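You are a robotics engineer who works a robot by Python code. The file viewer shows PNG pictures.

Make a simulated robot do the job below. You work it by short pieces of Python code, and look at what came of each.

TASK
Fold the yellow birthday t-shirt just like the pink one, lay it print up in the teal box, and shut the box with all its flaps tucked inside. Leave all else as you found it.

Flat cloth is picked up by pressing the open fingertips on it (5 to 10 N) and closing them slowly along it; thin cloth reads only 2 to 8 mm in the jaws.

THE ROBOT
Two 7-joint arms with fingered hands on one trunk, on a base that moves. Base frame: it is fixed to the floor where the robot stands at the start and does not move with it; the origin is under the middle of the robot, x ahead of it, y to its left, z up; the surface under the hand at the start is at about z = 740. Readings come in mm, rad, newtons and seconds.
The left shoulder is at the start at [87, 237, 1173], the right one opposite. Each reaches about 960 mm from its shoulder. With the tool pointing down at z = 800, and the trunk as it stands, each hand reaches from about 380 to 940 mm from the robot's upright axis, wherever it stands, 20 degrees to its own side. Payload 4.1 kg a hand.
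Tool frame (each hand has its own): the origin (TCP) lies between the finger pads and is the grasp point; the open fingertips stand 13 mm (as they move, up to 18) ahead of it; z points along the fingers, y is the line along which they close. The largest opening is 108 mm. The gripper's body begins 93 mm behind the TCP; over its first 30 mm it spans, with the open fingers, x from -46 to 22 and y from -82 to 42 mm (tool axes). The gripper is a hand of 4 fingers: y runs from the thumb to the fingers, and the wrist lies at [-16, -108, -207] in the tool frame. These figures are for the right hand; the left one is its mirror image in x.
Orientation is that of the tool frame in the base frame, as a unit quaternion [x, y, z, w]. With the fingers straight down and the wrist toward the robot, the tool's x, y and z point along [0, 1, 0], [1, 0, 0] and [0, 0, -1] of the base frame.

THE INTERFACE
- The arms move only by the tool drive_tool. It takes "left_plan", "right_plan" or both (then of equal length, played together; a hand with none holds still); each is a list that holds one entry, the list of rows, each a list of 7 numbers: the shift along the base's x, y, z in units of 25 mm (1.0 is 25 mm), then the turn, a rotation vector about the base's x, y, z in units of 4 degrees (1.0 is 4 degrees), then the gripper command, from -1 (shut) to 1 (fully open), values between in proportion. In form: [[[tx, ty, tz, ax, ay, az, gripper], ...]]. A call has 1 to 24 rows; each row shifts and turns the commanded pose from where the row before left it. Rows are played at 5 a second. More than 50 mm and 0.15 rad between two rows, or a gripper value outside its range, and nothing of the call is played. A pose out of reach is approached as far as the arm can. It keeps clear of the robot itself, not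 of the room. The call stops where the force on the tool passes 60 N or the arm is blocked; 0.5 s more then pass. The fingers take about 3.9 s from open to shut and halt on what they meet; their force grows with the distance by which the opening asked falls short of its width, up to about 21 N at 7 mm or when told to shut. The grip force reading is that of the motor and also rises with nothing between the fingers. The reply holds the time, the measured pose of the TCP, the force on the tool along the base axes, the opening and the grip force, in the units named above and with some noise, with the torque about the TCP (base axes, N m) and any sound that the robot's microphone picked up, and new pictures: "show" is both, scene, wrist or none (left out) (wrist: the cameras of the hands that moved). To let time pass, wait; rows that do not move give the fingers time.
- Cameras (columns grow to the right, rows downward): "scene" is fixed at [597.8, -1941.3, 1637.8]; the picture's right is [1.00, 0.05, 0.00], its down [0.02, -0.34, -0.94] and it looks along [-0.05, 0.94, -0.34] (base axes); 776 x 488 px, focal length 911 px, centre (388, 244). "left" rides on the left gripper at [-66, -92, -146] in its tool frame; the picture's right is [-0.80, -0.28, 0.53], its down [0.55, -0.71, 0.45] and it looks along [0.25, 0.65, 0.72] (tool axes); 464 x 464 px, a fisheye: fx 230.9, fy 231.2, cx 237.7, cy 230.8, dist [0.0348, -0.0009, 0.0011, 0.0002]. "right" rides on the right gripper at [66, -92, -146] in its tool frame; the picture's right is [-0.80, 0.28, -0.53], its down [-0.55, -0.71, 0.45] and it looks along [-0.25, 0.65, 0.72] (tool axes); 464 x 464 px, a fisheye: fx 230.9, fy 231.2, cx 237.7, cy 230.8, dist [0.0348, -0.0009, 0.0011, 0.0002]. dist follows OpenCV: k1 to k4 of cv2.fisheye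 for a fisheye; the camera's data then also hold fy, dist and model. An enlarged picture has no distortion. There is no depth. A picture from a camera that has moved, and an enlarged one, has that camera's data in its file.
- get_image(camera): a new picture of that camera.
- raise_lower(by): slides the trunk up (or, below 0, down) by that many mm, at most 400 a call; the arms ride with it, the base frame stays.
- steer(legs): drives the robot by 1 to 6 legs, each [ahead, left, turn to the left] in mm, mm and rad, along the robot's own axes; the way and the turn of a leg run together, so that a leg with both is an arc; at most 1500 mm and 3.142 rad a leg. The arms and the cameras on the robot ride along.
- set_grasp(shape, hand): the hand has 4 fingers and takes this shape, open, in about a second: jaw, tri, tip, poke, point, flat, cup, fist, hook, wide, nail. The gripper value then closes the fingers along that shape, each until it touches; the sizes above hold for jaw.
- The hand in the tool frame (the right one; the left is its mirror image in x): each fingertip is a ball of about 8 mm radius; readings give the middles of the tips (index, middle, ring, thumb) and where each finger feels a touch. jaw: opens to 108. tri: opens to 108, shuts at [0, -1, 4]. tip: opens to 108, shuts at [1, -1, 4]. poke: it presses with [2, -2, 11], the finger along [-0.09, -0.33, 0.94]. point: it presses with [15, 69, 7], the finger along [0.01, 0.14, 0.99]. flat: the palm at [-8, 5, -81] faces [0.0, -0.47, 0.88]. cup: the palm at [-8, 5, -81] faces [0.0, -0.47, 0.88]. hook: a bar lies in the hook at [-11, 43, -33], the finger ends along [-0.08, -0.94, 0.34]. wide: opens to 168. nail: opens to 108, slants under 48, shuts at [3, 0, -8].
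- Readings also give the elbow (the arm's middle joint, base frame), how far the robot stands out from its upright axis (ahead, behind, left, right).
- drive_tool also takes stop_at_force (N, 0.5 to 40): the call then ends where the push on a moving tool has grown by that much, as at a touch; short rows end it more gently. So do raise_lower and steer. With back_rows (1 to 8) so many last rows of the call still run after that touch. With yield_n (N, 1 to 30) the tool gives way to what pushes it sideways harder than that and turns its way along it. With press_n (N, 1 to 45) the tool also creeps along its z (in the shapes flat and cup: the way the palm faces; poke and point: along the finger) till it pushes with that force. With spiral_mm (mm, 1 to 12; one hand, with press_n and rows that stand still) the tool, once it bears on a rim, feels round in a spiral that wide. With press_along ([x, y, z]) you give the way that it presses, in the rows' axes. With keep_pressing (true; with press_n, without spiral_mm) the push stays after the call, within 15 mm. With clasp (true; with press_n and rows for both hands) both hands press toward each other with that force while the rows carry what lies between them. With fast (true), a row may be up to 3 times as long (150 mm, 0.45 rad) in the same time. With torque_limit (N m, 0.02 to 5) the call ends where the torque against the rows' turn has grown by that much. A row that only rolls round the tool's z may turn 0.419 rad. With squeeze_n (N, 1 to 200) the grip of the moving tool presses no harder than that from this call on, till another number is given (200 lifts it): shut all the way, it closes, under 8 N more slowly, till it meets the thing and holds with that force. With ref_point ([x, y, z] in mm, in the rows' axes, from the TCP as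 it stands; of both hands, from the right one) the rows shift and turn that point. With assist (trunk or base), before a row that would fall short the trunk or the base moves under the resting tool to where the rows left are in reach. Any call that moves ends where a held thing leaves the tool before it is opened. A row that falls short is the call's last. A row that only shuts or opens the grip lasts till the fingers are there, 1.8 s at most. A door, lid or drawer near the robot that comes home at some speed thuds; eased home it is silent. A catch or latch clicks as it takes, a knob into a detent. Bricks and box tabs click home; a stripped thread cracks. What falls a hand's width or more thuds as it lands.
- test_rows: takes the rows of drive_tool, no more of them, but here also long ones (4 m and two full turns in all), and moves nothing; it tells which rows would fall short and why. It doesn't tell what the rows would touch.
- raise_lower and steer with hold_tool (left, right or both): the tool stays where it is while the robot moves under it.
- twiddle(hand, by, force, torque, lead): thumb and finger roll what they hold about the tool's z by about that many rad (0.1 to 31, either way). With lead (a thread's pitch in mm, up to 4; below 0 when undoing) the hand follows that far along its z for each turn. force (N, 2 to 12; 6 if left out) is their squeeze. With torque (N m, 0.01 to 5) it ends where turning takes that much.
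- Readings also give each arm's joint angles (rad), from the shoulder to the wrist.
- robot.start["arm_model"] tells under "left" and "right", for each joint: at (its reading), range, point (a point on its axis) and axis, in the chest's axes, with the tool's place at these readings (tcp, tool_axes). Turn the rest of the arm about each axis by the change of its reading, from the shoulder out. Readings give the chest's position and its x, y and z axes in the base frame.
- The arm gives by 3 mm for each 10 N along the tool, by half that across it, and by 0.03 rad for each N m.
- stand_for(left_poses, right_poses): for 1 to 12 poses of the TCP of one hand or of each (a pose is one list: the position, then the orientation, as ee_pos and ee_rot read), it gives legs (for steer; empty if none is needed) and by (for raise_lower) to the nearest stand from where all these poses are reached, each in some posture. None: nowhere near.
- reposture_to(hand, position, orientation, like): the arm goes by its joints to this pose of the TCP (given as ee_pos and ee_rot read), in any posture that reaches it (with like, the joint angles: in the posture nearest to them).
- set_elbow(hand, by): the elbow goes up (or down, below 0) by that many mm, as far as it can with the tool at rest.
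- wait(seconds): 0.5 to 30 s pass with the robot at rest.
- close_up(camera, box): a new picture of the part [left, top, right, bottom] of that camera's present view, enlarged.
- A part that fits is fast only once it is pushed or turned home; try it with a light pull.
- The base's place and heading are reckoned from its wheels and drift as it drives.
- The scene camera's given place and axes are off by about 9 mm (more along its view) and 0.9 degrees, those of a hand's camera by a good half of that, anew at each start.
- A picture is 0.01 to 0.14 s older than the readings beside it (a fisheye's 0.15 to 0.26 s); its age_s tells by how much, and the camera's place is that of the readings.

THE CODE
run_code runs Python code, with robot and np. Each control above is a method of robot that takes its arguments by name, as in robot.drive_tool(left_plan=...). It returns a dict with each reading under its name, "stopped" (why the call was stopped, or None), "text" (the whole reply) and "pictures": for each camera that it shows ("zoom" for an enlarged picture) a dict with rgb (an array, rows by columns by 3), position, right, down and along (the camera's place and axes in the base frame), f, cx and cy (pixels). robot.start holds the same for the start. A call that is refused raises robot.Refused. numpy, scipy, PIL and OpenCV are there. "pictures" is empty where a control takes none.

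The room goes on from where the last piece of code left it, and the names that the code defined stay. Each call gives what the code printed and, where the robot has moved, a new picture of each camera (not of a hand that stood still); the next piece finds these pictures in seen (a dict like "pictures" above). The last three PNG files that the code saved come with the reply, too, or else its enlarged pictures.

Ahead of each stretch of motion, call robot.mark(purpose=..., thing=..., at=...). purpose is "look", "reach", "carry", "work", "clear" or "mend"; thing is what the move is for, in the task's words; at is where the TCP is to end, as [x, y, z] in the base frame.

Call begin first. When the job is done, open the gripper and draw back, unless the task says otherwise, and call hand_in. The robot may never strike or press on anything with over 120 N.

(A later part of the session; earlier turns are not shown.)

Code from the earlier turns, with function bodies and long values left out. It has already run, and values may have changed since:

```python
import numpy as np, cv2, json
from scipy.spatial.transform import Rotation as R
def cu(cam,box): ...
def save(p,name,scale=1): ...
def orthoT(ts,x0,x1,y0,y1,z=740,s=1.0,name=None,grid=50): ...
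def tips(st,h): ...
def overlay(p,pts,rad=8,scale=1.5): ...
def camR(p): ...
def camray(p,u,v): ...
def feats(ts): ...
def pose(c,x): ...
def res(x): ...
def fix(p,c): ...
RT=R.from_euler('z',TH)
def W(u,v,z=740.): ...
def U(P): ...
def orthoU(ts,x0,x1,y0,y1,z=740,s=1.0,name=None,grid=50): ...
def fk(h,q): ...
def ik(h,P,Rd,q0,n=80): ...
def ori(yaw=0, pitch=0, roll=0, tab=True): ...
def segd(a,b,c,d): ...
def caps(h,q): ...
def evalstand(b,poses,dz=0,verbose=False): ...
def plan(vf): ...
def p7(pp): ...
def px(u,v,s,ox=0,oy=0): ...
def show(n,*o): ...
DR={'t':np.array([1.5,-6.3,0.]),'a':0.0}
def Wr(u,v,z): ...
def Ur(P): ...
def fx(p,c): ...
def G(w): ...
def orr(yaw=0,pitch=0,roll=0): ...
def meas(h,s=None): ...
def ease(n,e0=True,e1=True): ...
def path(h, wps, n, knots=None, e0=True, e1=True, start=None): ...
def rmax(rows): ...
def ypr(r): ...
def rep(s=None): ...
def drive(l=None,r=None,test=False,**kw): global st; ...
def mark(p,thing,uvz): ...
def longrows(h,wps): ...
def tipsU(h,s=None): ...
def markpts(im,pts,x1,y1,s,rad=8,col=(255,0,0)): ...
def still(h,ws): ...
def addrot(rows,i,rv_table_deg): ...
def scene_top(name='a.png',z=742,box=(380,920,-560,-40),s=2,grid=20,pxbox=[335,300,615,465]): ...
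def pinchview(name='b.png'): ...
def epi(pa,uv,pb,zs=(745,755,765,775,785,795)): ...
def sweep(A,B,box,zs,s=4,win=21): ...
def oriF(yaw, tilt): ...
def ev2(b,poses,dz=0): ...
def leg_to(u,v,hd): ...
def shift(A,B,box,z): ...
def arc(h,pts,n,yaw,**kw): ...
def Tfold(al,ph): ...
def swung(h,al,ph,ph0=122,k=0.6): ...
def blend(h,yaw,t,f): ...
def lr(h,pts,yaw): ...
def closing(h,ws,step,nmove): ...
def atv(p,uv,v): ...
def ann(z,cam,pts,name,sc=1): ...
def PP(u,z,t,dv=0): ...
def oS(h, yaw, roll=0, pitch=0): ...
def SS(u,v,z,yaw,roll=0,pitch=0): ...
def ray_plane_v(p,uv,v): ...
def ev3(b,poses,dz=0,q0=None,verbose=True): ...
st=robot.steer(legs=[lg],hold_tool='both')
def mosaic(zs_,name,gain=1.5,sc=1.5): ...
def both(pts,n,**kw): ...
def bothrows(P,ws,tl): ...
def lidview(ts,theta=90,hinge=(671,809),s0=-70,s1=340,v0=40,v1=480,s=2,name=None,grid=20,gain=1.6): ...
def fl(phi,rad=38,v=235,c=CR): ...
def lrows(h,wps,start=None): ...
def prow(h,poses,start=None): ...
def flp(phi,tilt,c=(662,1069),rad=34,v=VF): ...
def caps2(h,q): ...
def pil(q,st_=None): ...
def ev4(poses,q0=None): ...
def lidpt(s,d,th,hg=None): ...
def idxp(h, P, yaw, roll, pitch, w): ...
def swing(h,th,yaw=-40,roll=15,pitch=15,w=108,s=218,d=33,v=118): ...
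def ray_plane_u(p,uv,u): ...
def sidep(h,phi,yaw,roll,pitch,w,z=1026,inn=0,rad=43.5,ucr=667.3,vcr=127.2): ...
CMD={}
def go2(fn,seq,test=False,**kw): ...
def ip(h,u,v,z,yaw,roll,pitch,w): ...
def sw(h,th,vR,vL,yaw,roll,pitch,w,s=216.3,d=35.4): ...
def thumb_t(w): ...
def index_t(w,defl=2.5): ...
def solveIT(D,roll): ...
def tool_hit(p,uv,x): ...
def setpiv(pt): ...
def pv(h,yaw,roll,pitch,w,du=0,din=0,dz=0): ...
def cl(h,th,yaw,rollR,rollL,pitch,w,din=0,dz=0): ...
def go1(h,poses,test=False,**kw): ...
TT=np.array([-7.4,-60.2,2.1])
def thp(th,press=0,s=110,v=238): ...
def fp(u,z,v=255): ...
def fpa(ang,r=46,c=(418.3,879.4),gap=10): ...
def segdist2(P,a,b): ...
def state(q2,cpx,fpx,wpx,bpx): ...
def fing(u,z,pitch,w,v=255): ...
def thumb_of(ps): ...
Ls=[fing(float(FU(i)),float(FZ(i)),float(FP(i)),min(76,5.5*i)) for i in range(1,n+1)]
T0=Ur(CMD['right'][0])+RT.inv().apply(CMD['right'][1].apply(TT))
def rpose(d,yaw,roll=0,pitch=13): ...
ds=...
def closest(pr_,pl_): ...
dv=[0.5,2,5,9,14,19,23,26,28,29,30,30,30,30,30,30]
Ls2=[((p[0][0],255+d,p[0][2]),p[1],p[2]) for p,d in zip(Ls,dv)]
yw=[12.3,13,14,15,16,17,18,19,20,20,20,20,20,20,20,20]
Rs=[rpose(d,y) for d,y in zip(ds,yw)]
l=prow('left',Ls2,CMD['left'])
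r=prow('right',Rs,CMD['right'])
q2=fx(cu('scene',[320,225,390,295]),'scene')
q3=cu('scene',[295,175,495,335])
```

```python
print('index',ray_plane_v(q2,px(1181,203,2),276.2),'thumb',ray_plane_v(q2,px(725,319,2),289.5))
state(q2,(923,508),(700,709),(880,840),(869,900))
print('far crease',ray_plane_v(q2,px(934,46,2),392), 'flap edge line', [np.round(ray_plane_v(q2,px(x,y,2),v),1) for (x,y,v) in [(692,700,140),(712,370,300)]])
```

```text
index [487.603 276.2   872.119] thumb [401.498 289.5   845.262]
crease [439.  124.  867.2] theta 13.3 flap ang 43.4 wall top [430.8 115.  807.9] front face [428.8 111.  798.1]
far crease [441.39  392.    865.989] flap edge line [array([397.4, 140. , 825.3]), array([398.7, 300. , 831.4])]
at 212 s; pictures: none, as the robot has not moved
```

```python
OFFC=np.array([-1.5,1.3])
def pinch(a,th,r=43.5,s=216,gap=0,v=285,w=None):
    c=np.array(lidpt(260.6,0,th))+OFFC; t=np.radians(a)
    T=c+r*np.array([-np.cos(t),-np.sin(t)])+8*np.array([-np.sin(t),np.cos(t)])
    F=np.array(lidpt(s,-8-gap,th))+OFFC
    d=F-T; ww=(np.linalg.norm(d)-17)/.98; pit=np.degrees(np.arctan2(d[1],d[0]))+np.degrees(np.arctan2(1.4,np.linalg.norm(d)))
    return fing(F[0],F[1],pit,ww if w is None else w,v),T,F
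print(lidpt(260.6,0,13.2), lidpt(216,-8,13.2))
seq=[(43,13.2,4.5),(49,13.2,2.5),(55,13.2,.8),(61,13.2,-.3),(67,13.2,-1),(72,13.3,-1.3),(76,13.4,-1.4)]
P1=[]
for a,th,g in seq:
    ps,T,F=pinch(a,th,gap=g); P1.append(ps); print(a,np.round(ps[0],1),round(ps[2],1),np.round(ypr(ps[1]),1),'T',np.round(T,1),np.round(thumb_of(ps),1),'F',np.round(F,1))
go1('left',P1,test=True)
ps,T,F=pinch(91,15.6); print(np.round(ps[0],1),ps[2],ypr(ps[1]),T,F); ev4([('end',Rs[-1],ps)])
```

```text
(np.float64(438.0853379112543), np.float64(866.7082367508369)) (np.float64(483.33376394028255), np.float64(864.3124191668869))
43 [440.2 285.  860.3] 71.9 [-0.  18.1  0. ] T [399.3 844.2] [399.3 289.7 844.2] F [482.9 870. ]
49 [441.2 285.  857.4] 69.4 [ 0.  19.9  0. ] T [402.  840.4] [402.  289.5 840.4] F [482.4 868. ]
55 [442.4 285.  854.8] 66.7 [ 0.  21.9 -0. ] T [405.1 837. ] [405.1 289.2 837. ] F [482.  866.4]
61 [443.9 285.  852.6] 64.0 [-0.  24.3  0. ] T [408.5 833.8] [408.5 289.  833.8] F [481.8 865.3]
67 [445.5 285.  850.9] 61.3 [ 0.  26.8  0. ] T [412.2 831.1] [412.2 288.8 831.1] F [481.6 864.6]
72 [447.1 285.  850.1] 59.0 [ 0.  29.1 -0. ] T [415.6 829.6] [415.6 288.6 829.5] F [481.6 864.7]
76 [448.5 285.  849.7] 57.1 [ 0. 31. -0.] T [418.5 828.6] [418.5 288.4 828.6] F [481.7 865. ]
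[(np.float64(4.5), np.float64(0.045))]
every row is in reach
left fingertips at the last pose, as now bent (base frame): [[466.0, 315.0, 869.0], [464.0, 334.0, 870.0], [461.0, 351.0, 873.0], [386.0, 323.0, 824.0]]
[456.3 285.  857.3] 49.4746174445111 [-0.    38.153  0.   ] [432.06  834.948] [484.408 874.292]
end arms 107 pillar 166 | R (0, [1.32, 0.64, -1.36, 1.58, 0.62, -0.98, 1.15]) | L (0, [0.94, 0.82, -1.56, 1.98, -0.38, -1.4, 1.89])
at 212 s; pictures: scene
```

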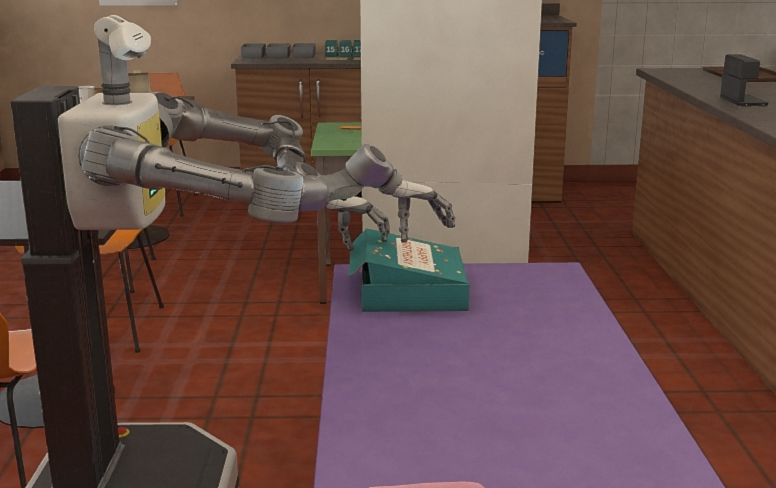

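```python
seq=[(43,13.2,4.8,72.8),(49,13.2,2.3,69.6),(56,13.2,.4,66.4),(63,13.2,-.8,63.2),(70,13.3,-1.3,60),(76,13.4,-1.5,56.8)]
P1=[pinch(a,th,gap=g,w=w)[0] for a,th,g,w in seq]
mark('work','front flap of the teal box',P1[-1][0])
go1('left',P1,squeeze_n=14)
print(np.round(tipsU('left'),1))
q2=fx(cu('scene',[320,225,390,295]),'scene'); save(q2,'a.png',2)
```

```text
t 213.5 stopped: None
left [447.9 285.  850.4] ypr [-0.2 30.9  0.4] F [-1.3 -0.4  0.2] w 56.3 gf 5.2 q [0.969, 0.836, -1.55, 2.046, -0.227, -1.401, 1.843] elb [ 177.  625. 1036.]
   tips [[-8.2, 35.6, 4.6], [10.5, 36.1, 4.1], [28.2, 33.3, 1.5], [2.6, -34.8, 3.1]]
right [584.5 152.1 938.7] ypr [20.4 12.2 -4.1] F [0.1 2.8 0.1] w 104.7 gf 0.0 q [1.323, 0.648, -1.36, 1.606, 0.623, -0.995, 1.155] elb [ 252. -186. 1128.]
   tips [[9.1, 59.8, 4.2], [-10.2, 60.0, 3.8], [-28.2, 60.9, 1.2], [-7.0, -59.3, 1.8]]
   left_touch [[-8.1, 30.9, 8.0], [7.3, 33.9, 11.5], None, [2.8, -30.4, 9.1]]
   left joints allow a turn about the tool's z of [3.316, -1.571]
left dev [-0.6 -0.   0.7] tipsU [[481.0, 277.0, 865.0], [481.0, 295.0, 865.0], [477.0, 313.0, 866.0], [420.0, 288.0, 830.0]]
[[480.9 276.7 864.7]
 [481.  295.4 865.5]
 [477.3 313.1 866.3]
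 [419.6 287.7 829.9]]
at 213 s; pictures: scene, left, a.png
```

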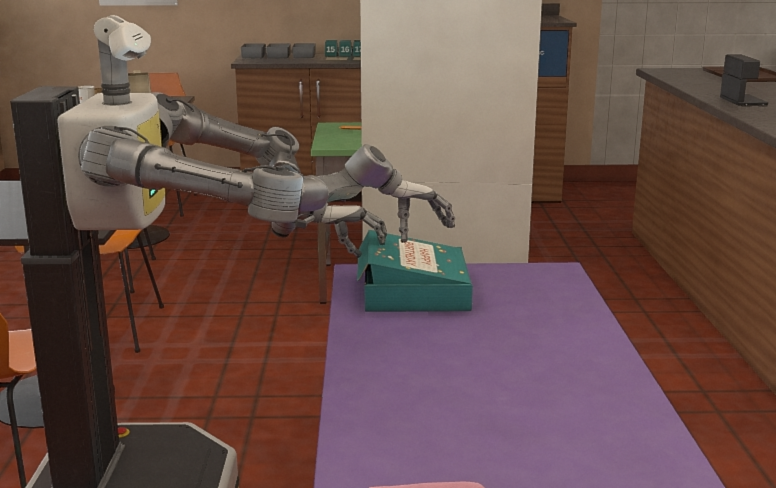

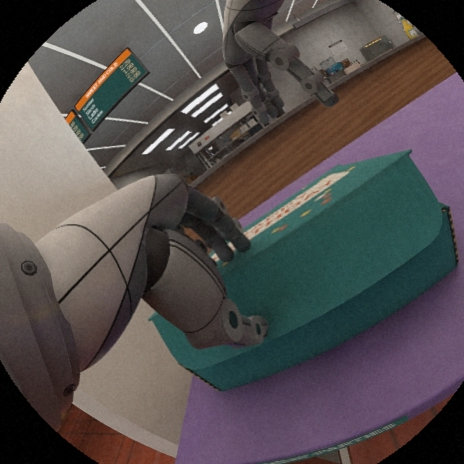

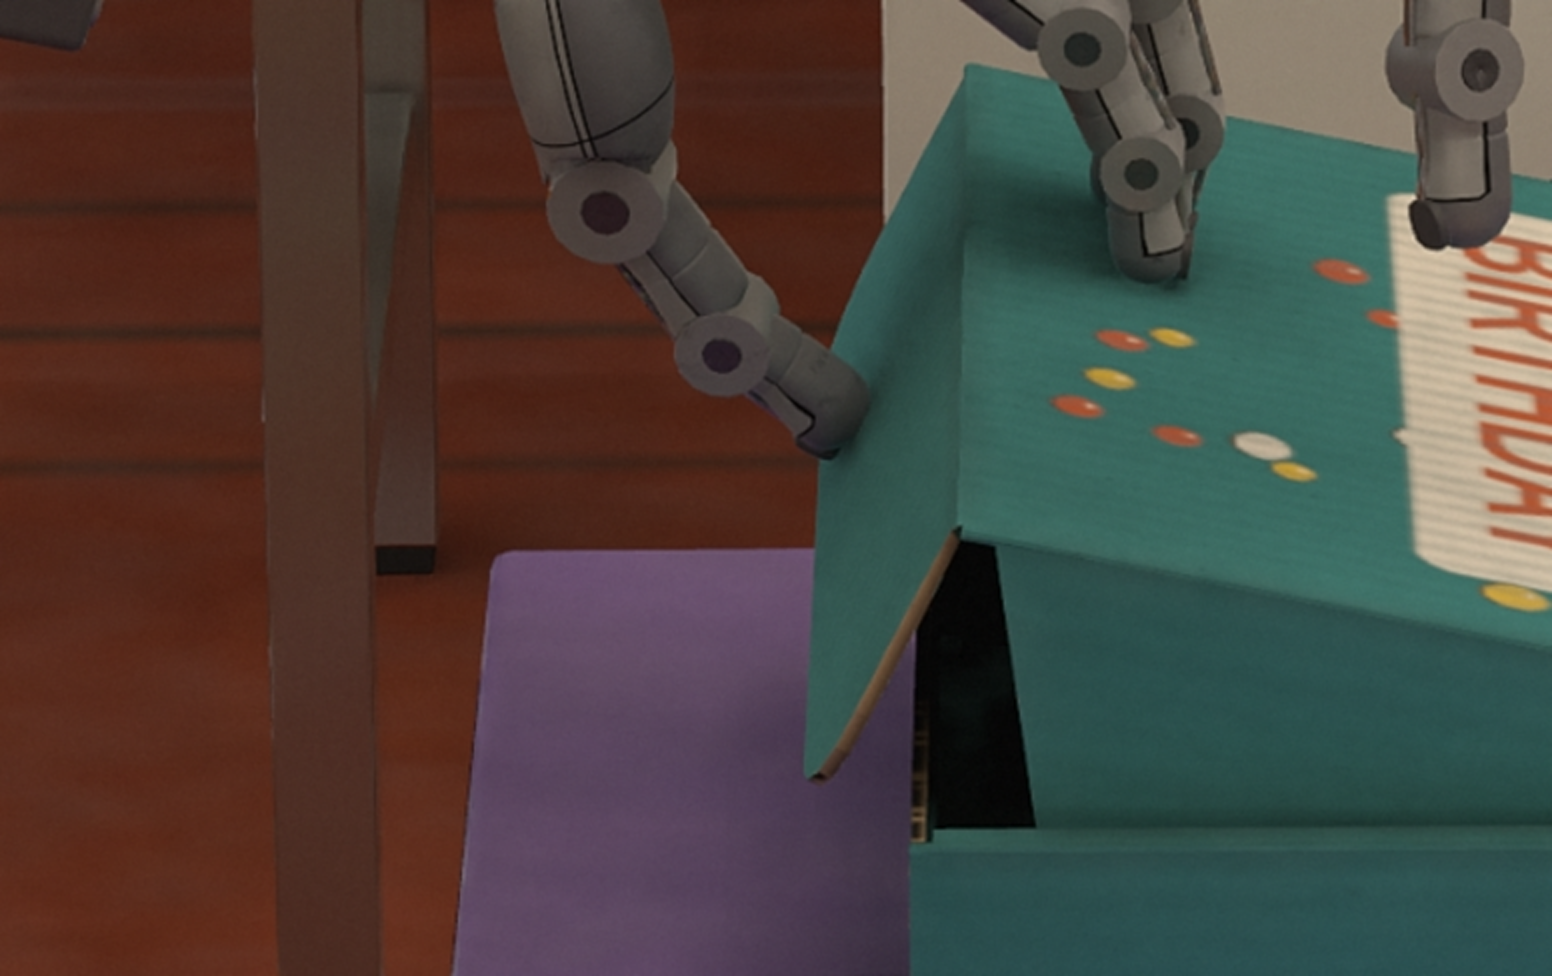

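```python
state(q2,(961,528),(812,774),(920,840),(910,900))
q3=fx(cu('scene',[420,235,490,320]),'scene'); save(q3,'b.png',2)
print(DR)
print(st['chest position'], Ur(np.array(st['chest position'])))
for j in robot.start['arm_model']['right']['joints'] if 'joints' in robot.start['arm_model']['right'] else robot.start['arm_model']['right'].items(): print(j)
```

```text
crease [445.7 124.  863.4] theta 12.4 flap ang 60.2 wall top [437.9 115.  807.8] front face [436.1 111.  798. ]
{'t': array([-1.413,  1.866,  0.   ]), 'a': 0.0}
[-207.0, 157.7, 1163.6] [-192.991  171.124 1163.6  ]
('at', [0.42848, 0.87703, -0.29147, 2.34363, 0.67335, -1.72857, 0.84718])
('range', [[-1.15192, 2.96706], [-0.40143, 2.56563], [-2.56563, 2.56563], [0.03491, 2.51327], [-2.86234, 2.86234], [-2.00713, 2.00713], [-3.00197, 3.00197]])
('point', [[65.8, -165.0, 0.6], [74.8, -238.0, 2.6], [115.0, -323.8, -62.3], [238.4, -514.3, -208.3], [311.9, -446.2, -162.2], [446.2, -323.2, -15.7], [479.5, -323.3, -59.5]])
('axis', [[-0.0011, -0.9552, 0.2961], [-0.9082, -0.123, -0.4001], [0.3502, -0.7468, -0.5653], [0.0414, -0.5906, 0.8059], [0.4254, 0.7402, 0.5207], [0.5961, -0.6621, 0.4542], [0.6056, -0.0007, -0.7957]])
('slides', [False, False, False, False, False, False, False])
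('tcp', [555.4, -307.2, -222.2])
('tool_axes', [[0.0004, 1.0, -0.0006], [1.0, -0.0004, 0.0048], [0.0048, -0.0006, -1.0]])
at 213 s; pictures: b.png
```

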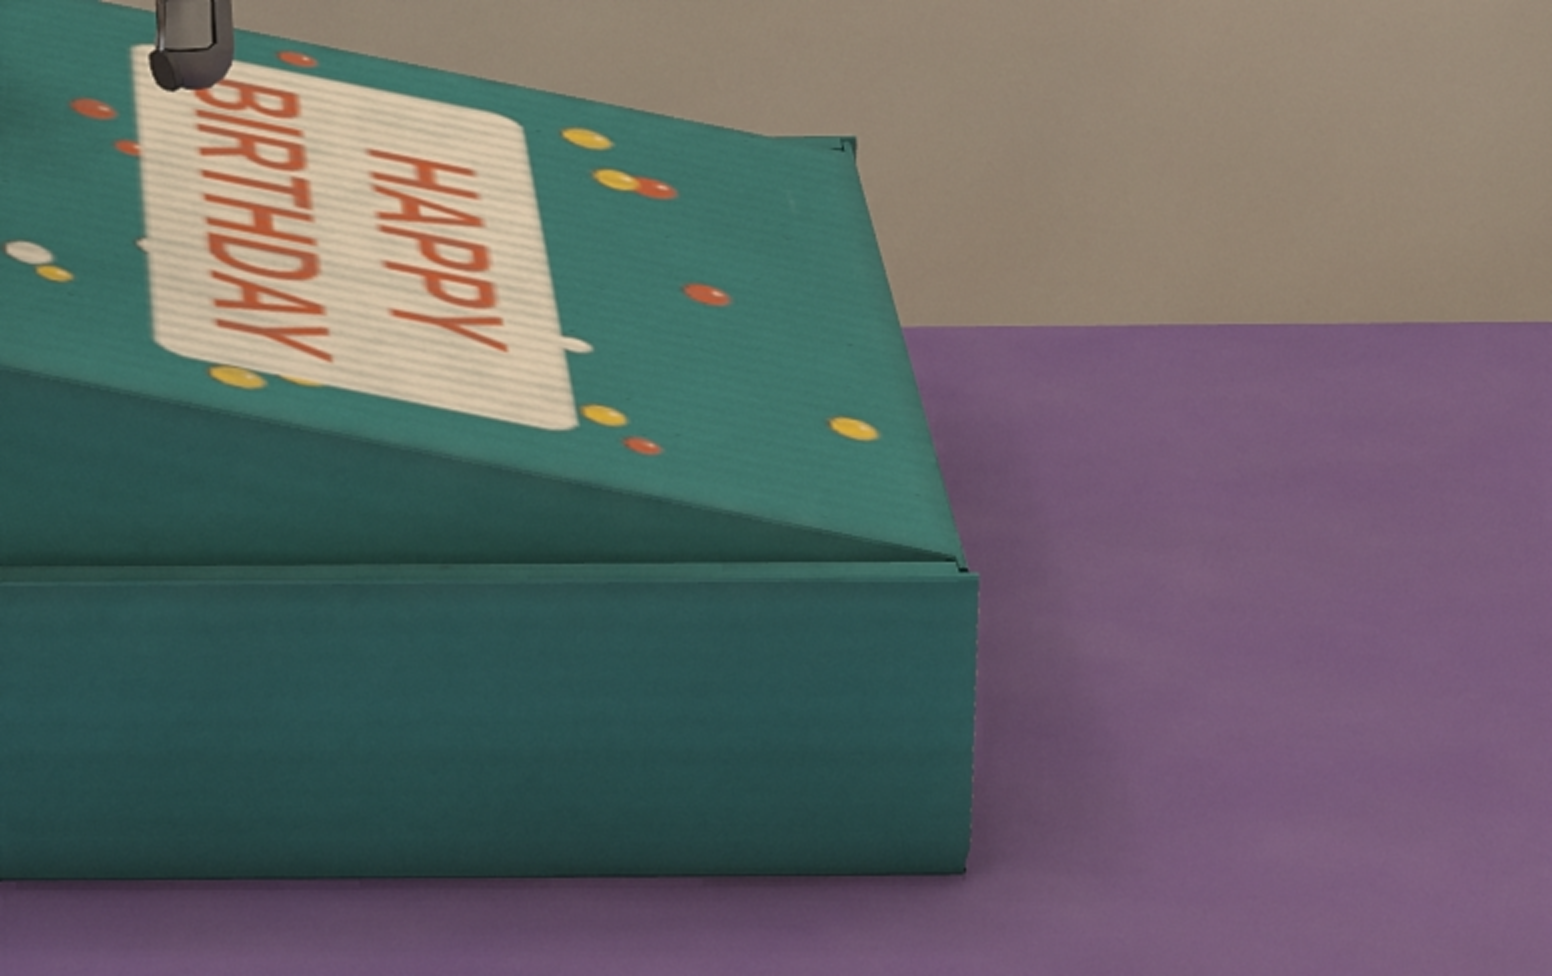

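```python
print('back near top',ray_plane_v(q3,px(978,577,2),111),'near bottom',ray_plane_v(q3,px(965,872,2),111),'far top',ray_plane_v(q3,px(856,139,2),404),'hinge near',ray_plane_v(q3,px(960,560,2),122))
C=np.array(st['chest position']); A=np.array(st['chest axes'])
def tryR(P,o,q0=None):
    q,e1,e2=ik('right',A@(Wr(*P)-C),A@o.as_matrix(),st['right_joint angles'] if q0 is None else q0,n=200); return round(e1+300*e2,1),np.round(q,2).tolist()
def tipat(tip,T,o): return np.array(T)-RT.inv().apply(o.apply(tip))
IDX=np.array([9.1,59.8,4.2]); THB=np.array([-7,-59.3,1.8])
for yaw in(40,55,70,85):
  for pit in(-10,0,10,20,30):
    for v in(170,200,230):
        o=oS('right',yaw,0,pit); P=tipat(IDX,(711,v,797),o); th=P+RT.inv().apply(o.apply(THB))
        e,q=tryR(P,o)
        if e<25 and th[1]<100: print(yaw,pit,v,'thumb',np.round(th),'err',e,q)
```

```text
back near top [703.259 111.    806.588] near bottom [702.428 111.    737.648] far top [706.604 404.    804.802] hinge near [700.598 122.    806.229]
40 0 170 thumb [630.  81. 799.] err 6.5 [1.35, 0.17, -1.16, 0.38, 1.58, -0.76, -0.36]
40 10 170 thumb [631.  81. 785.] err 0.2 [1.35, 0.39, -1.64, 0.86, 1.43, -0.39, 0.19]
40 20 170 thumb [634.  81. 772.] err 0.1 [1.23, 0.44, -1.58, 0.95, 0.69, -0.28, 0.72]
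40 30 170 thumb [640.  81. 759.] err 0.0 [1.06, 0.41, -1.37, 0.91, 0.09, -0.25, 0.97]
55 10 170 thumb [656.  63. 790.] err 9.7 [1.28, 0.22, -1.0, 0.46, 1.57, -0.73, -0.76]
55 10 200 thumb [656.  93. 790.] err 16.5 [1.28, 0.21, -1.09, 0.53, 1.55, -0.69, -0.65]
55 20 170 thumb [658.  63. 780.] err 0.1 [1.53, 0.28, -2.54, 0.79, 1.34, 0.3, 0.74]
55 20 200 thumb [658.  93. 780.] err 0.4 [1.52, 0.22, -2.54, 0.73, 1.27, 0.28, 0.83]
55 30 170 thumb [662.  63. 772.] err 0.1 [1.23, 0.44, -1.67, 0.85, 0.55, -0.03, 0.62]
55 30 200 thumb [662.  93. 772.] err 0.1 [1.24, 0.38, -1.68, 0.81, 0.56, -0.05, 0.63]
70 20 170 thumb [686.  53. 790.] err 20.1 [1.23, 0.25, -0.89, 0.53, 1.56, -0.74, -1.13]
70 30 170 thumb [688.  53. 786.] err 0.2 [1.45, 0.28, -2.48, 0.63, 1.1, 0.42, 0.62]
70 30 200 thumb [688.  83. 786.] err 0.4 [1.44, 0.21, -2.54, 0.55, 1.11, 0.42, 0.69]
at 213 s; pictures: none, as the robot has not moved
```

```python
HG=(699.3,807.2)
def boxd(p,th=16):
    # distance from a point to the box with its lid (simple convex solid)
    us=np.linspace(436,704,135); top=np.maximum(808,HG[1]+(HG[0]-us)*np.tan(np.radians(th)))
    dv1=max(0,111-p[1],p[1]-404); dv2=max(0,120-p[1],p[1]-395)
    d1=np.sqrt((us-p[0])**2+dv1**2+max(0,p[2]-808)**2).min(); d2=np.sqrt((us-p[0])**2+dv2**2+np.maximum(0,p[2]-top)**2).min()
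    return min(d1,d2)
HP={'idx':([9.1,59.8,4.2],8),'idx2':([9,65,-12],9),'idx3':([9,62,-42],10),'mid':([-10,60,4],8),'thb':([-7,-59.3,1.8],9),'thb2':([-7,-62,-25],11),'thb3':([-7,-56,-58],17),'palm':([-10,-10,-100],32),'cam':([66,-92,-146],28)}
def clr(ps,th=16): return {k:round(boxd(np.array(ps[0])+RT.inv().apply(ps[1].apply(p)),th)-r_) for k,(p,r_) in HP.items()}
for yaw,pit,v in[(45,10,180),(45,14,180),(48,14,185),(50,16,188),(52,18,190),(55,20,195)]:
    o=oS('right',yaw,0,pit); P=tipat(IDX,(716,v,795),o); print(yaw,pit,v,np.round(P),tryR(P,o),clr((P,o)))
```

```text
45 10 180 [680. 131. 793.] (np.float64(0.3), [1.35, 0.28, -1.52, 0.63, 1.73, -0.48, -0.29]) {'idx': 4, 'idx2': 4, 'idx3': 23, 'mid': 17, 'thb': 18, 'thb2': 18, 'thb3': 21, 'palm': 39, 'cam': 36}
45 14 180 [680. 131. 790.] (np.float64(0.2), [1.38, 0.34, -1.71, 0.79, 1.61, -0.3, -0.03]) {'idx': 4, 'idx2': 3, 'idx3': 22, 'mid': 17, 'thb': 18, 'thb2': 18, 'thb3': 18, 'palm': 33, 'cam': 22}
48 14 185 [683. 134. 791.] (np.float64(0.1), [1.36, 0.31, -1.6, 0.69, 1.76, -0.38, -0.31]) {'idx': 4, 'idx2': 3, 'idx3': 22, 'mid': 18, 'thb': 16, 'thb2': 16, 'thb3': 18, 'palm': 35, 'cam': 24}
50 16 188 [685. 136. 790.] (np.float64(0.3), [1.36, 0.31, -1.62, 0.7, 1.79, -0.34, -0.37]) {'idx': 4, 'idx2': 2, 'idx3': 22, 'mid': 18, 'thb': 16, 'thb2': 16, 'thb3': 17, 'palm': 33, 'cam': 19}
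52 18 190 [687. 137. 790.] (np.float64(0.2), [1.36, 0.31, -1.61, 0.7, 1.79, -0.33, -0.43]) {'idx': 4, 'idx2': 2, 'idx3': 21, 'mid': 18, 'thb': 16, 'thb2': 16, 'thb3': 16, 'palm': 32, 'cam': 15}
55 20 195 [689. 141. 790.] (np.float64(0.4), [1.48, 0.22, -2.54, 0.62, 1.09, 0.31, 1.01]) {'idx': 4, 'idx2': 1, 'idx3': 21, 'mid': 19, 'thb': 14, 'thb2': 14, 'thb3': 14, 'palm': 31, 'cam': 12}
at 213 s; pictures: none, as the robot has not moved
```

```python
def stopR(u,v,z,yaw=45,pit=11):
    o=oS('right',yaw,0,pit); return (tuple(tipat(IDX,(u,v,z),o)),o,105)
print('idx now',np.round(tipsU('right')))
wps=[stopR(700,184,885,38,12),stopR(719,184,832,44,11),stopR(718.5,184,803),stopR(712,184,795)]
r=path('right',wps,14,knots=[.42,.70,.9,1],start=CMD['right'])
p,o=CMD['right']; q=st['right_joint angles']
for row in r:
    p=p+25*np.array(row[:3]); o=R.from_rotvec(np.radians(4*np.array(row[3:6])))*o
    e,q=tryR(Ur(p),o,q); print(np.round(Ur(p)+RT.inv().apply(o.apply(IDX))),min(clr((Ur(p),o),13).items(),key=lambda a:a[1]),e,q)
ev4([('end',wps[-1],P1[-1])])
drive(None,r,test=True)
```

```text
idx now [[637. 181. 947.]
 [644. 163. 948.]
 [650. 146. 952.]
 [533. 125. 925.]]
[646. 182. 941.] ('thb', 65) 0.0 [1.33, 0.63, -1.37, 1.54, 0.65, -0.94, 1.1]
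[658. 182. 933.] ('thb', 62) 0.0 [1.33, 0.62, -1.39, 1.48, 0.69, -0.87, 1.02]
[672. 182. 922.] ('thb', 57) 0.1 [1.34, 0.6, -1.41, 1.4, 0.76, -0.78, 0.91]
[683. 183. 910.] ('thb', 51) 0.1 [1.35, 0.58, -1.43, 1.31, 0.84, -0.7, 0.79]
[693. 183. 898.] ('thb', 45) 0.1 [1.36, 0.55, -1.46, 1.23, 0.95, -0.62, 0.65]
[700. 184. 884.] ('thb', 39) 0.2 [1.38, 0.52, -1.49, 1.14, 1.08, -0.56, 0.5]
[708. 184. 870.] ('thb', 31) 0.2 [1.38, 0.48, -1.51, 1.05, 1.19, -0.52, 0.36]
[715. 184. 854.] ('thb', 24) 0.3 [1.38, 0.43, -1.51, 0.94, 1.33, -0.49, 0.19]
[719. 184. 838.] ('thb', 18) 0.4 [1.37, 0.38, -1.49, 0.84, 1.46, -0.49, 0.01]
[719. 184. 825.] ('thb', 13) 0.2 [1.35, 0.35, -1.47, 0.77, 1.52, -0.49, -0.1]
[719. 184. 812.] ('idx', 7) 0.2 [1.34, 0.32, -1.45, 0.72, 1.56, -0.49, -0.17]
[718. 184. 802.] ('idx', 6) 0.2 [1.33, 0.29, -1.43, 0.67, 1.59, -0.49, -0.23]
[715. 184. 797.] ('idx', 3) 0.1 [1.32, 0.3, -1.45, 0.7, 1.57, -0.48, -0.2]
[712. 184. 795.] ('idx', 0) 0.1 [1.32, 0.32, -1.47, 0.73, 1.54, -0.46, -0.15]
end arms 143 pillar 162 | R (0, [1.36, 0.32, -1.6, 0.73, 1.67, -0.41, -0.16]) | L (0, [0.97, 0.83, -1.55, 2.03, -0.22, -1.39, 1.85])
[(np.float64(18.9), np.float64(0.06))]
every row is in reach
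right fingertips at the last pose, as now bent (base frame): [[694.0, 239.0, 796.0], [708.0, 227.0, 799.0], [721.0, 216.0, 804.0], [629.0, 138.0, 785.0]]
at 213 s; pictures: scene
```

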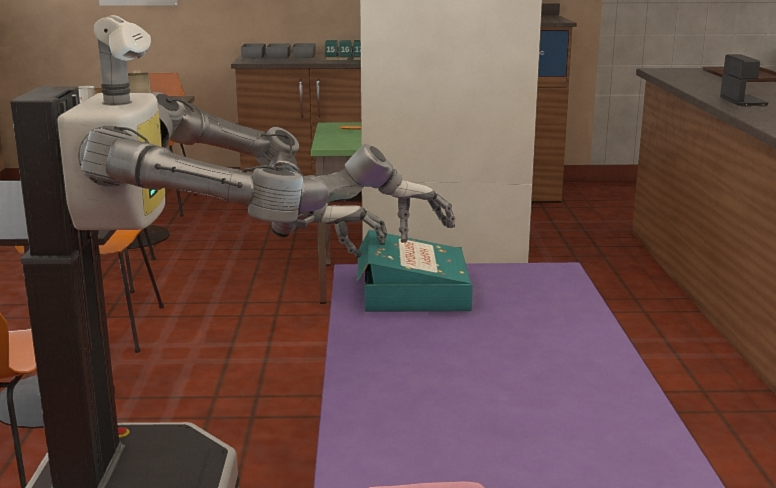

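```python
mark('mend','teal box (hold it from behind)',wps[-1][0])
drive(None,r); CMD['right']=(Wr(*wps[-1][0]),wps[-1][1])
print(np.round(tipsU('right'),1)); print(np.round(tipsU('left'),1)); print(st['chest position'])
q2=fx(cu('scene',[320,225,390,295]),'scene'); save(q2,'a.png',2)
q3=fx(cu('scene',[420,235,490,320]),'scene'); save(q3,'b.png',2)
```

```text
t 216.6 stopped: None
left [447.8 284.8 850.5] ypr [-0.2 30.9  0.2] F [-1.9 -0.1 -1. ] w 53.6 gf 0.3 q [0.969, 0.836, -1.55, 2.047, -0.225, -1.403, 1.843] elb [ 177.  625. 1036.]
   tips [[-8.2, 35.6, 4.6], [9.9, 33.6, 4.0], [27.8, 29.8, 1.3], [2.6, -34.8, 3.1]]
right [677.4 135.4 792.9] ypr [45.6  7.3 -7.6] F [2.5 1.1 3.2] w 104.7 gf 0.1 q [1.311, 0.332, -1.436, 0.763, 1.484, -0.485, -0.124] elb [ 264.  -75. 1083.]
   tips [[9.6, 60.8, 3.8], [-10.2, 60.0, 3.8], [-28.2, 60.9, 1.2], [-7.0, -59.3, 1.8]]
   left_touch [None, None, None, [2.6, -31.7, 8.6]]
   right_touch [[13.7, 49.4, -11.9], None, None, None]
   right joints allow a turn about the tool's z of [0.0, 0.0]
[[713.6 185.2 795.6]
 [726.9 170.7 798.1]
 [739.5 158.6 803.2]
 [641.4  88.5 784.5]]
[[480.7 276.5 864.8]
 [478.7 294.6 864.3]
 [474.1 312.5 864.8]
 [419.5 287.5 830. ]]
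[-206.5, 158.1, 1163.8]
at 217 s; pictures: scene, right, a.png, b.png
```

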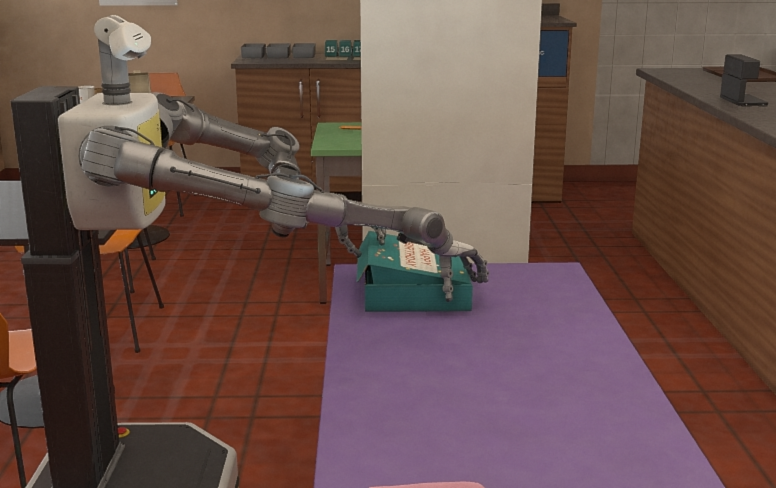

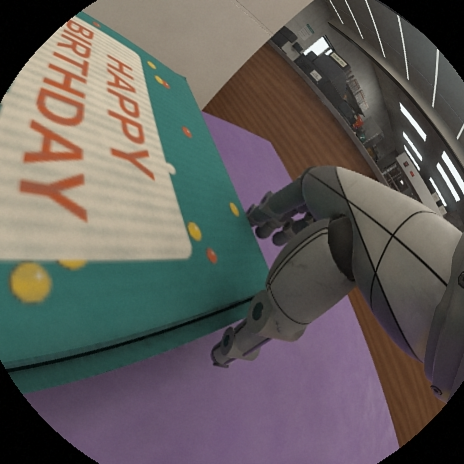

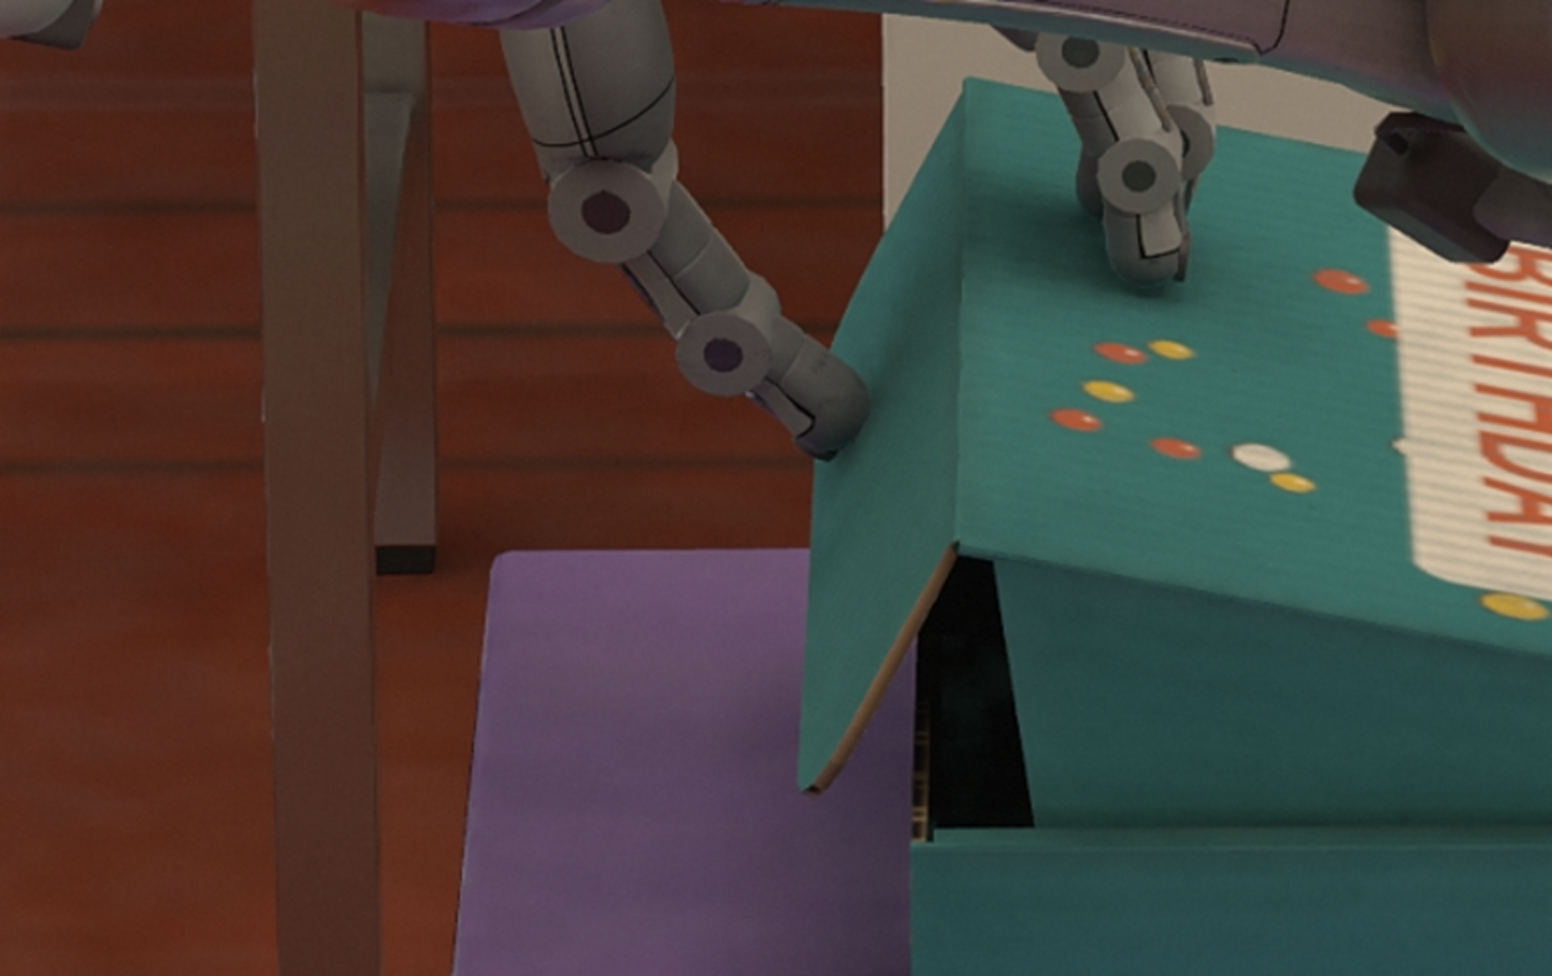

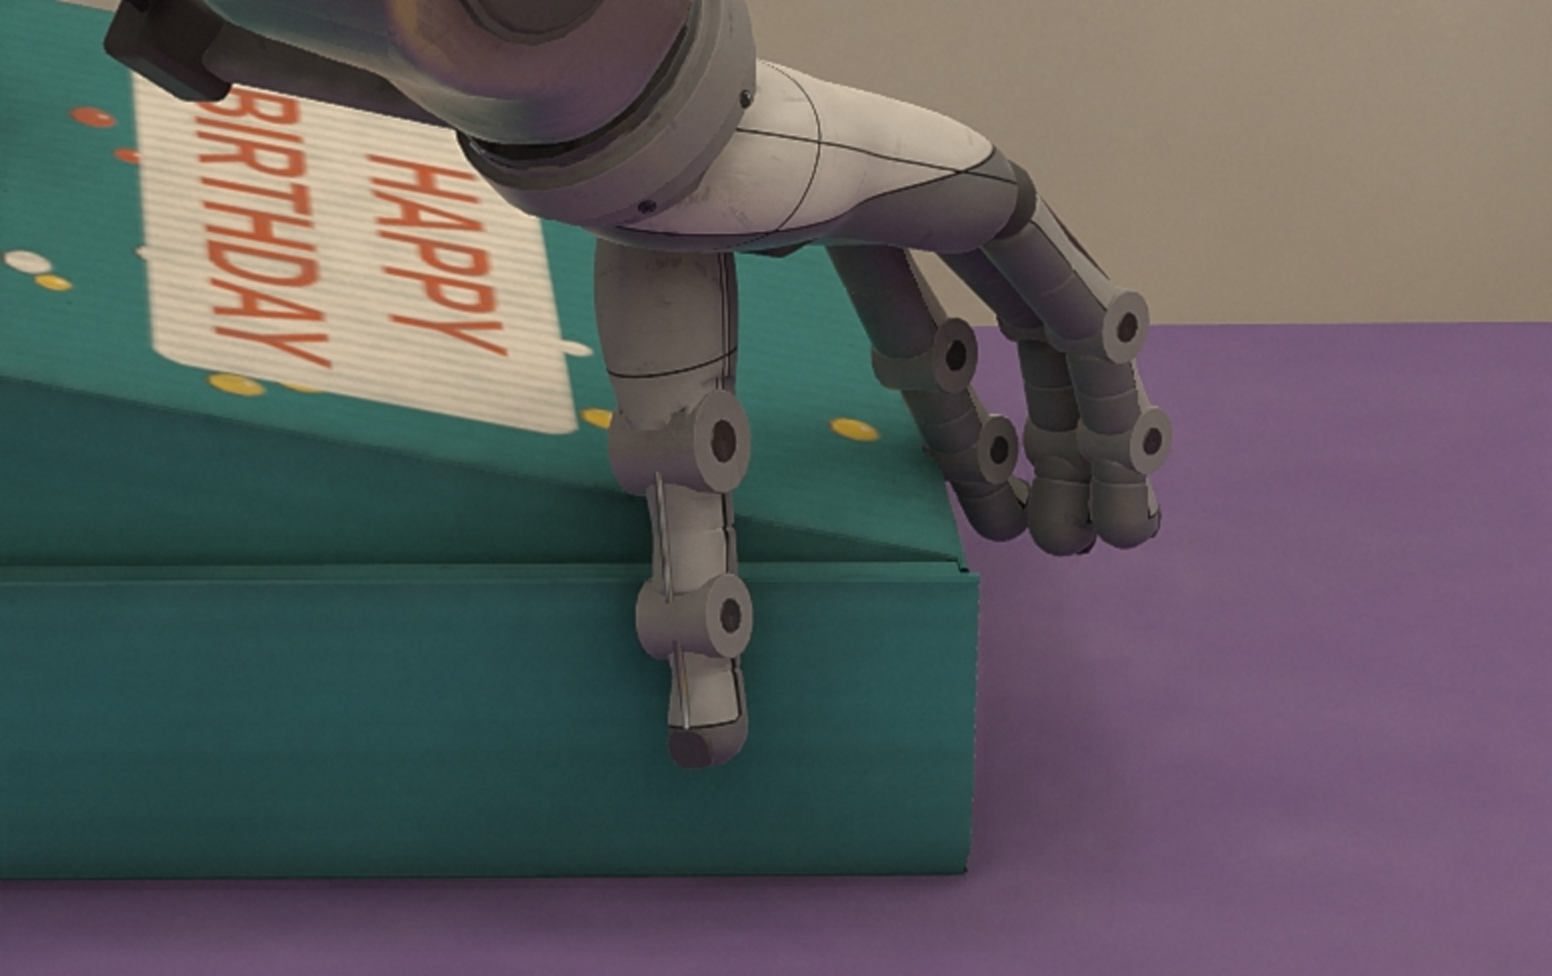

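```python
state(q2,(958,543),(805,788),(920,840),(910,900))
def thumbL(u,z,pitch,w,v=285):
    o=oS('left',0,0,pitch); t=RT.inv().apply(o.apply(thumb_t(w)*[-1,1,1])); return ((u-t[0],v,z-t[2]),o,w)
print(np.round(thumb_of(P1[-1]),1))
TS=[(420.5,827.8,33,60),(423.2,826.2,35,60),(426.3,824.8,36.5,60),(429.2,824.5,37,60),(431.2,826.8,37,60),(432.3,831.3,37,60),(433.2,836.5,37,60),(433.8,840.2,37,60),(434,841.5,37,60)]
P2=[thumbL(*t) for t in TS]
R2=[stopR(712-d,184,795) for d in(.5,1.2,2,2.6,3,3,3,3,3)]
for p in P2: print(np.round(p[0],1))
l=prow('left',P2,CMD['left']); r=prow('right',R2,CMD['right'])
mark('work','front flap of the teal box',P2[-1][0])
drive(l,r); CMD['left']=(Wr(*P2[-1][0]),P2[-1][1]); CMD['right']=(Wr(*R2[-1][0]),R2[-1][1])
print(np.round(tipsU('right'),1)); print(np.round(tipsU('left'),1))
q2=fx(cu('scene',[320,225,390,295]),'scene'); save(q2,'a.png',2)
q3=fx(cu('scene',[420,235,490,320]),'scene'); save(q3,'b.png',2)
```

```text
crease [445.1 124.  860.5] theta 11.8 flap ang 59.4 wall top [437.9 115.  807.8] front face [436.1 111.  798. ]
[418.7 288.4 828.7]
[451.  285.  850.7]
[452.8 285.  850.1]
[455.3 285.  849.5]
[458.  285.  849.4]
[460.  285.  851.7]
[461.1 285.  856.2]
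[462.  285.  861.4]
[462.6 285.  865.1]
[462.8 285.  866.4]
t 218.8 stopped: None
left [461.1 285.5 866.4] ypr [-0.  36.7  0. ] F [-4.1  1.9 -2.3] w 60.3 gf 0.0 q [0.969, 0.831, -1.553, 2.014, -0.328, -1.405, 1.873] elb [ 176.  623. 1035.]
   tips [[-7.9, 38.0, 4.0], [9.8, 37.6, 3.1], [28.8, 38.0, 0.5], [3.4, -37.6, 3.8]]
right [674.6 135.  793.4] ypr [45.1  7.7 -7.8] F [5.8 0.3 1.8] w 103.2 gf 0.2 q [1.306, 0.36, -1.461, 0.82, 1.419, -0.466, -0.031] elb [ 264.  -86. 1084.]
   tips [[8.1, 60.3, 3.7], [-10.2, 60.0, 3.8], [-28.2, 60.9, 1.2], [-7.0, -59.3, 1.8]]
   left_touch [None, None, None, [3.7, -34.0, 8.1]]
   right_touch [[14.1, 52.1, -11.5], None, None, None]
   left joints allow a turn about the tool's z of [6.283, -1.745]
   right joints allow a turn about the tool's z of [0.0, 0.0]
[[711.9 183.1 796.7]
 [724.3 169.9 799.1]
 [736.8 157.7 804.2]
 [638.3  88.4 784.7]]
[[494.  277.6 885.9]
 [493.1 295.3 886.4]
 [491.9 314.3 888.7]
 [433.2 288.9 840.9]]
at 219 s; pictures: scene, left, a.png, b.png
```

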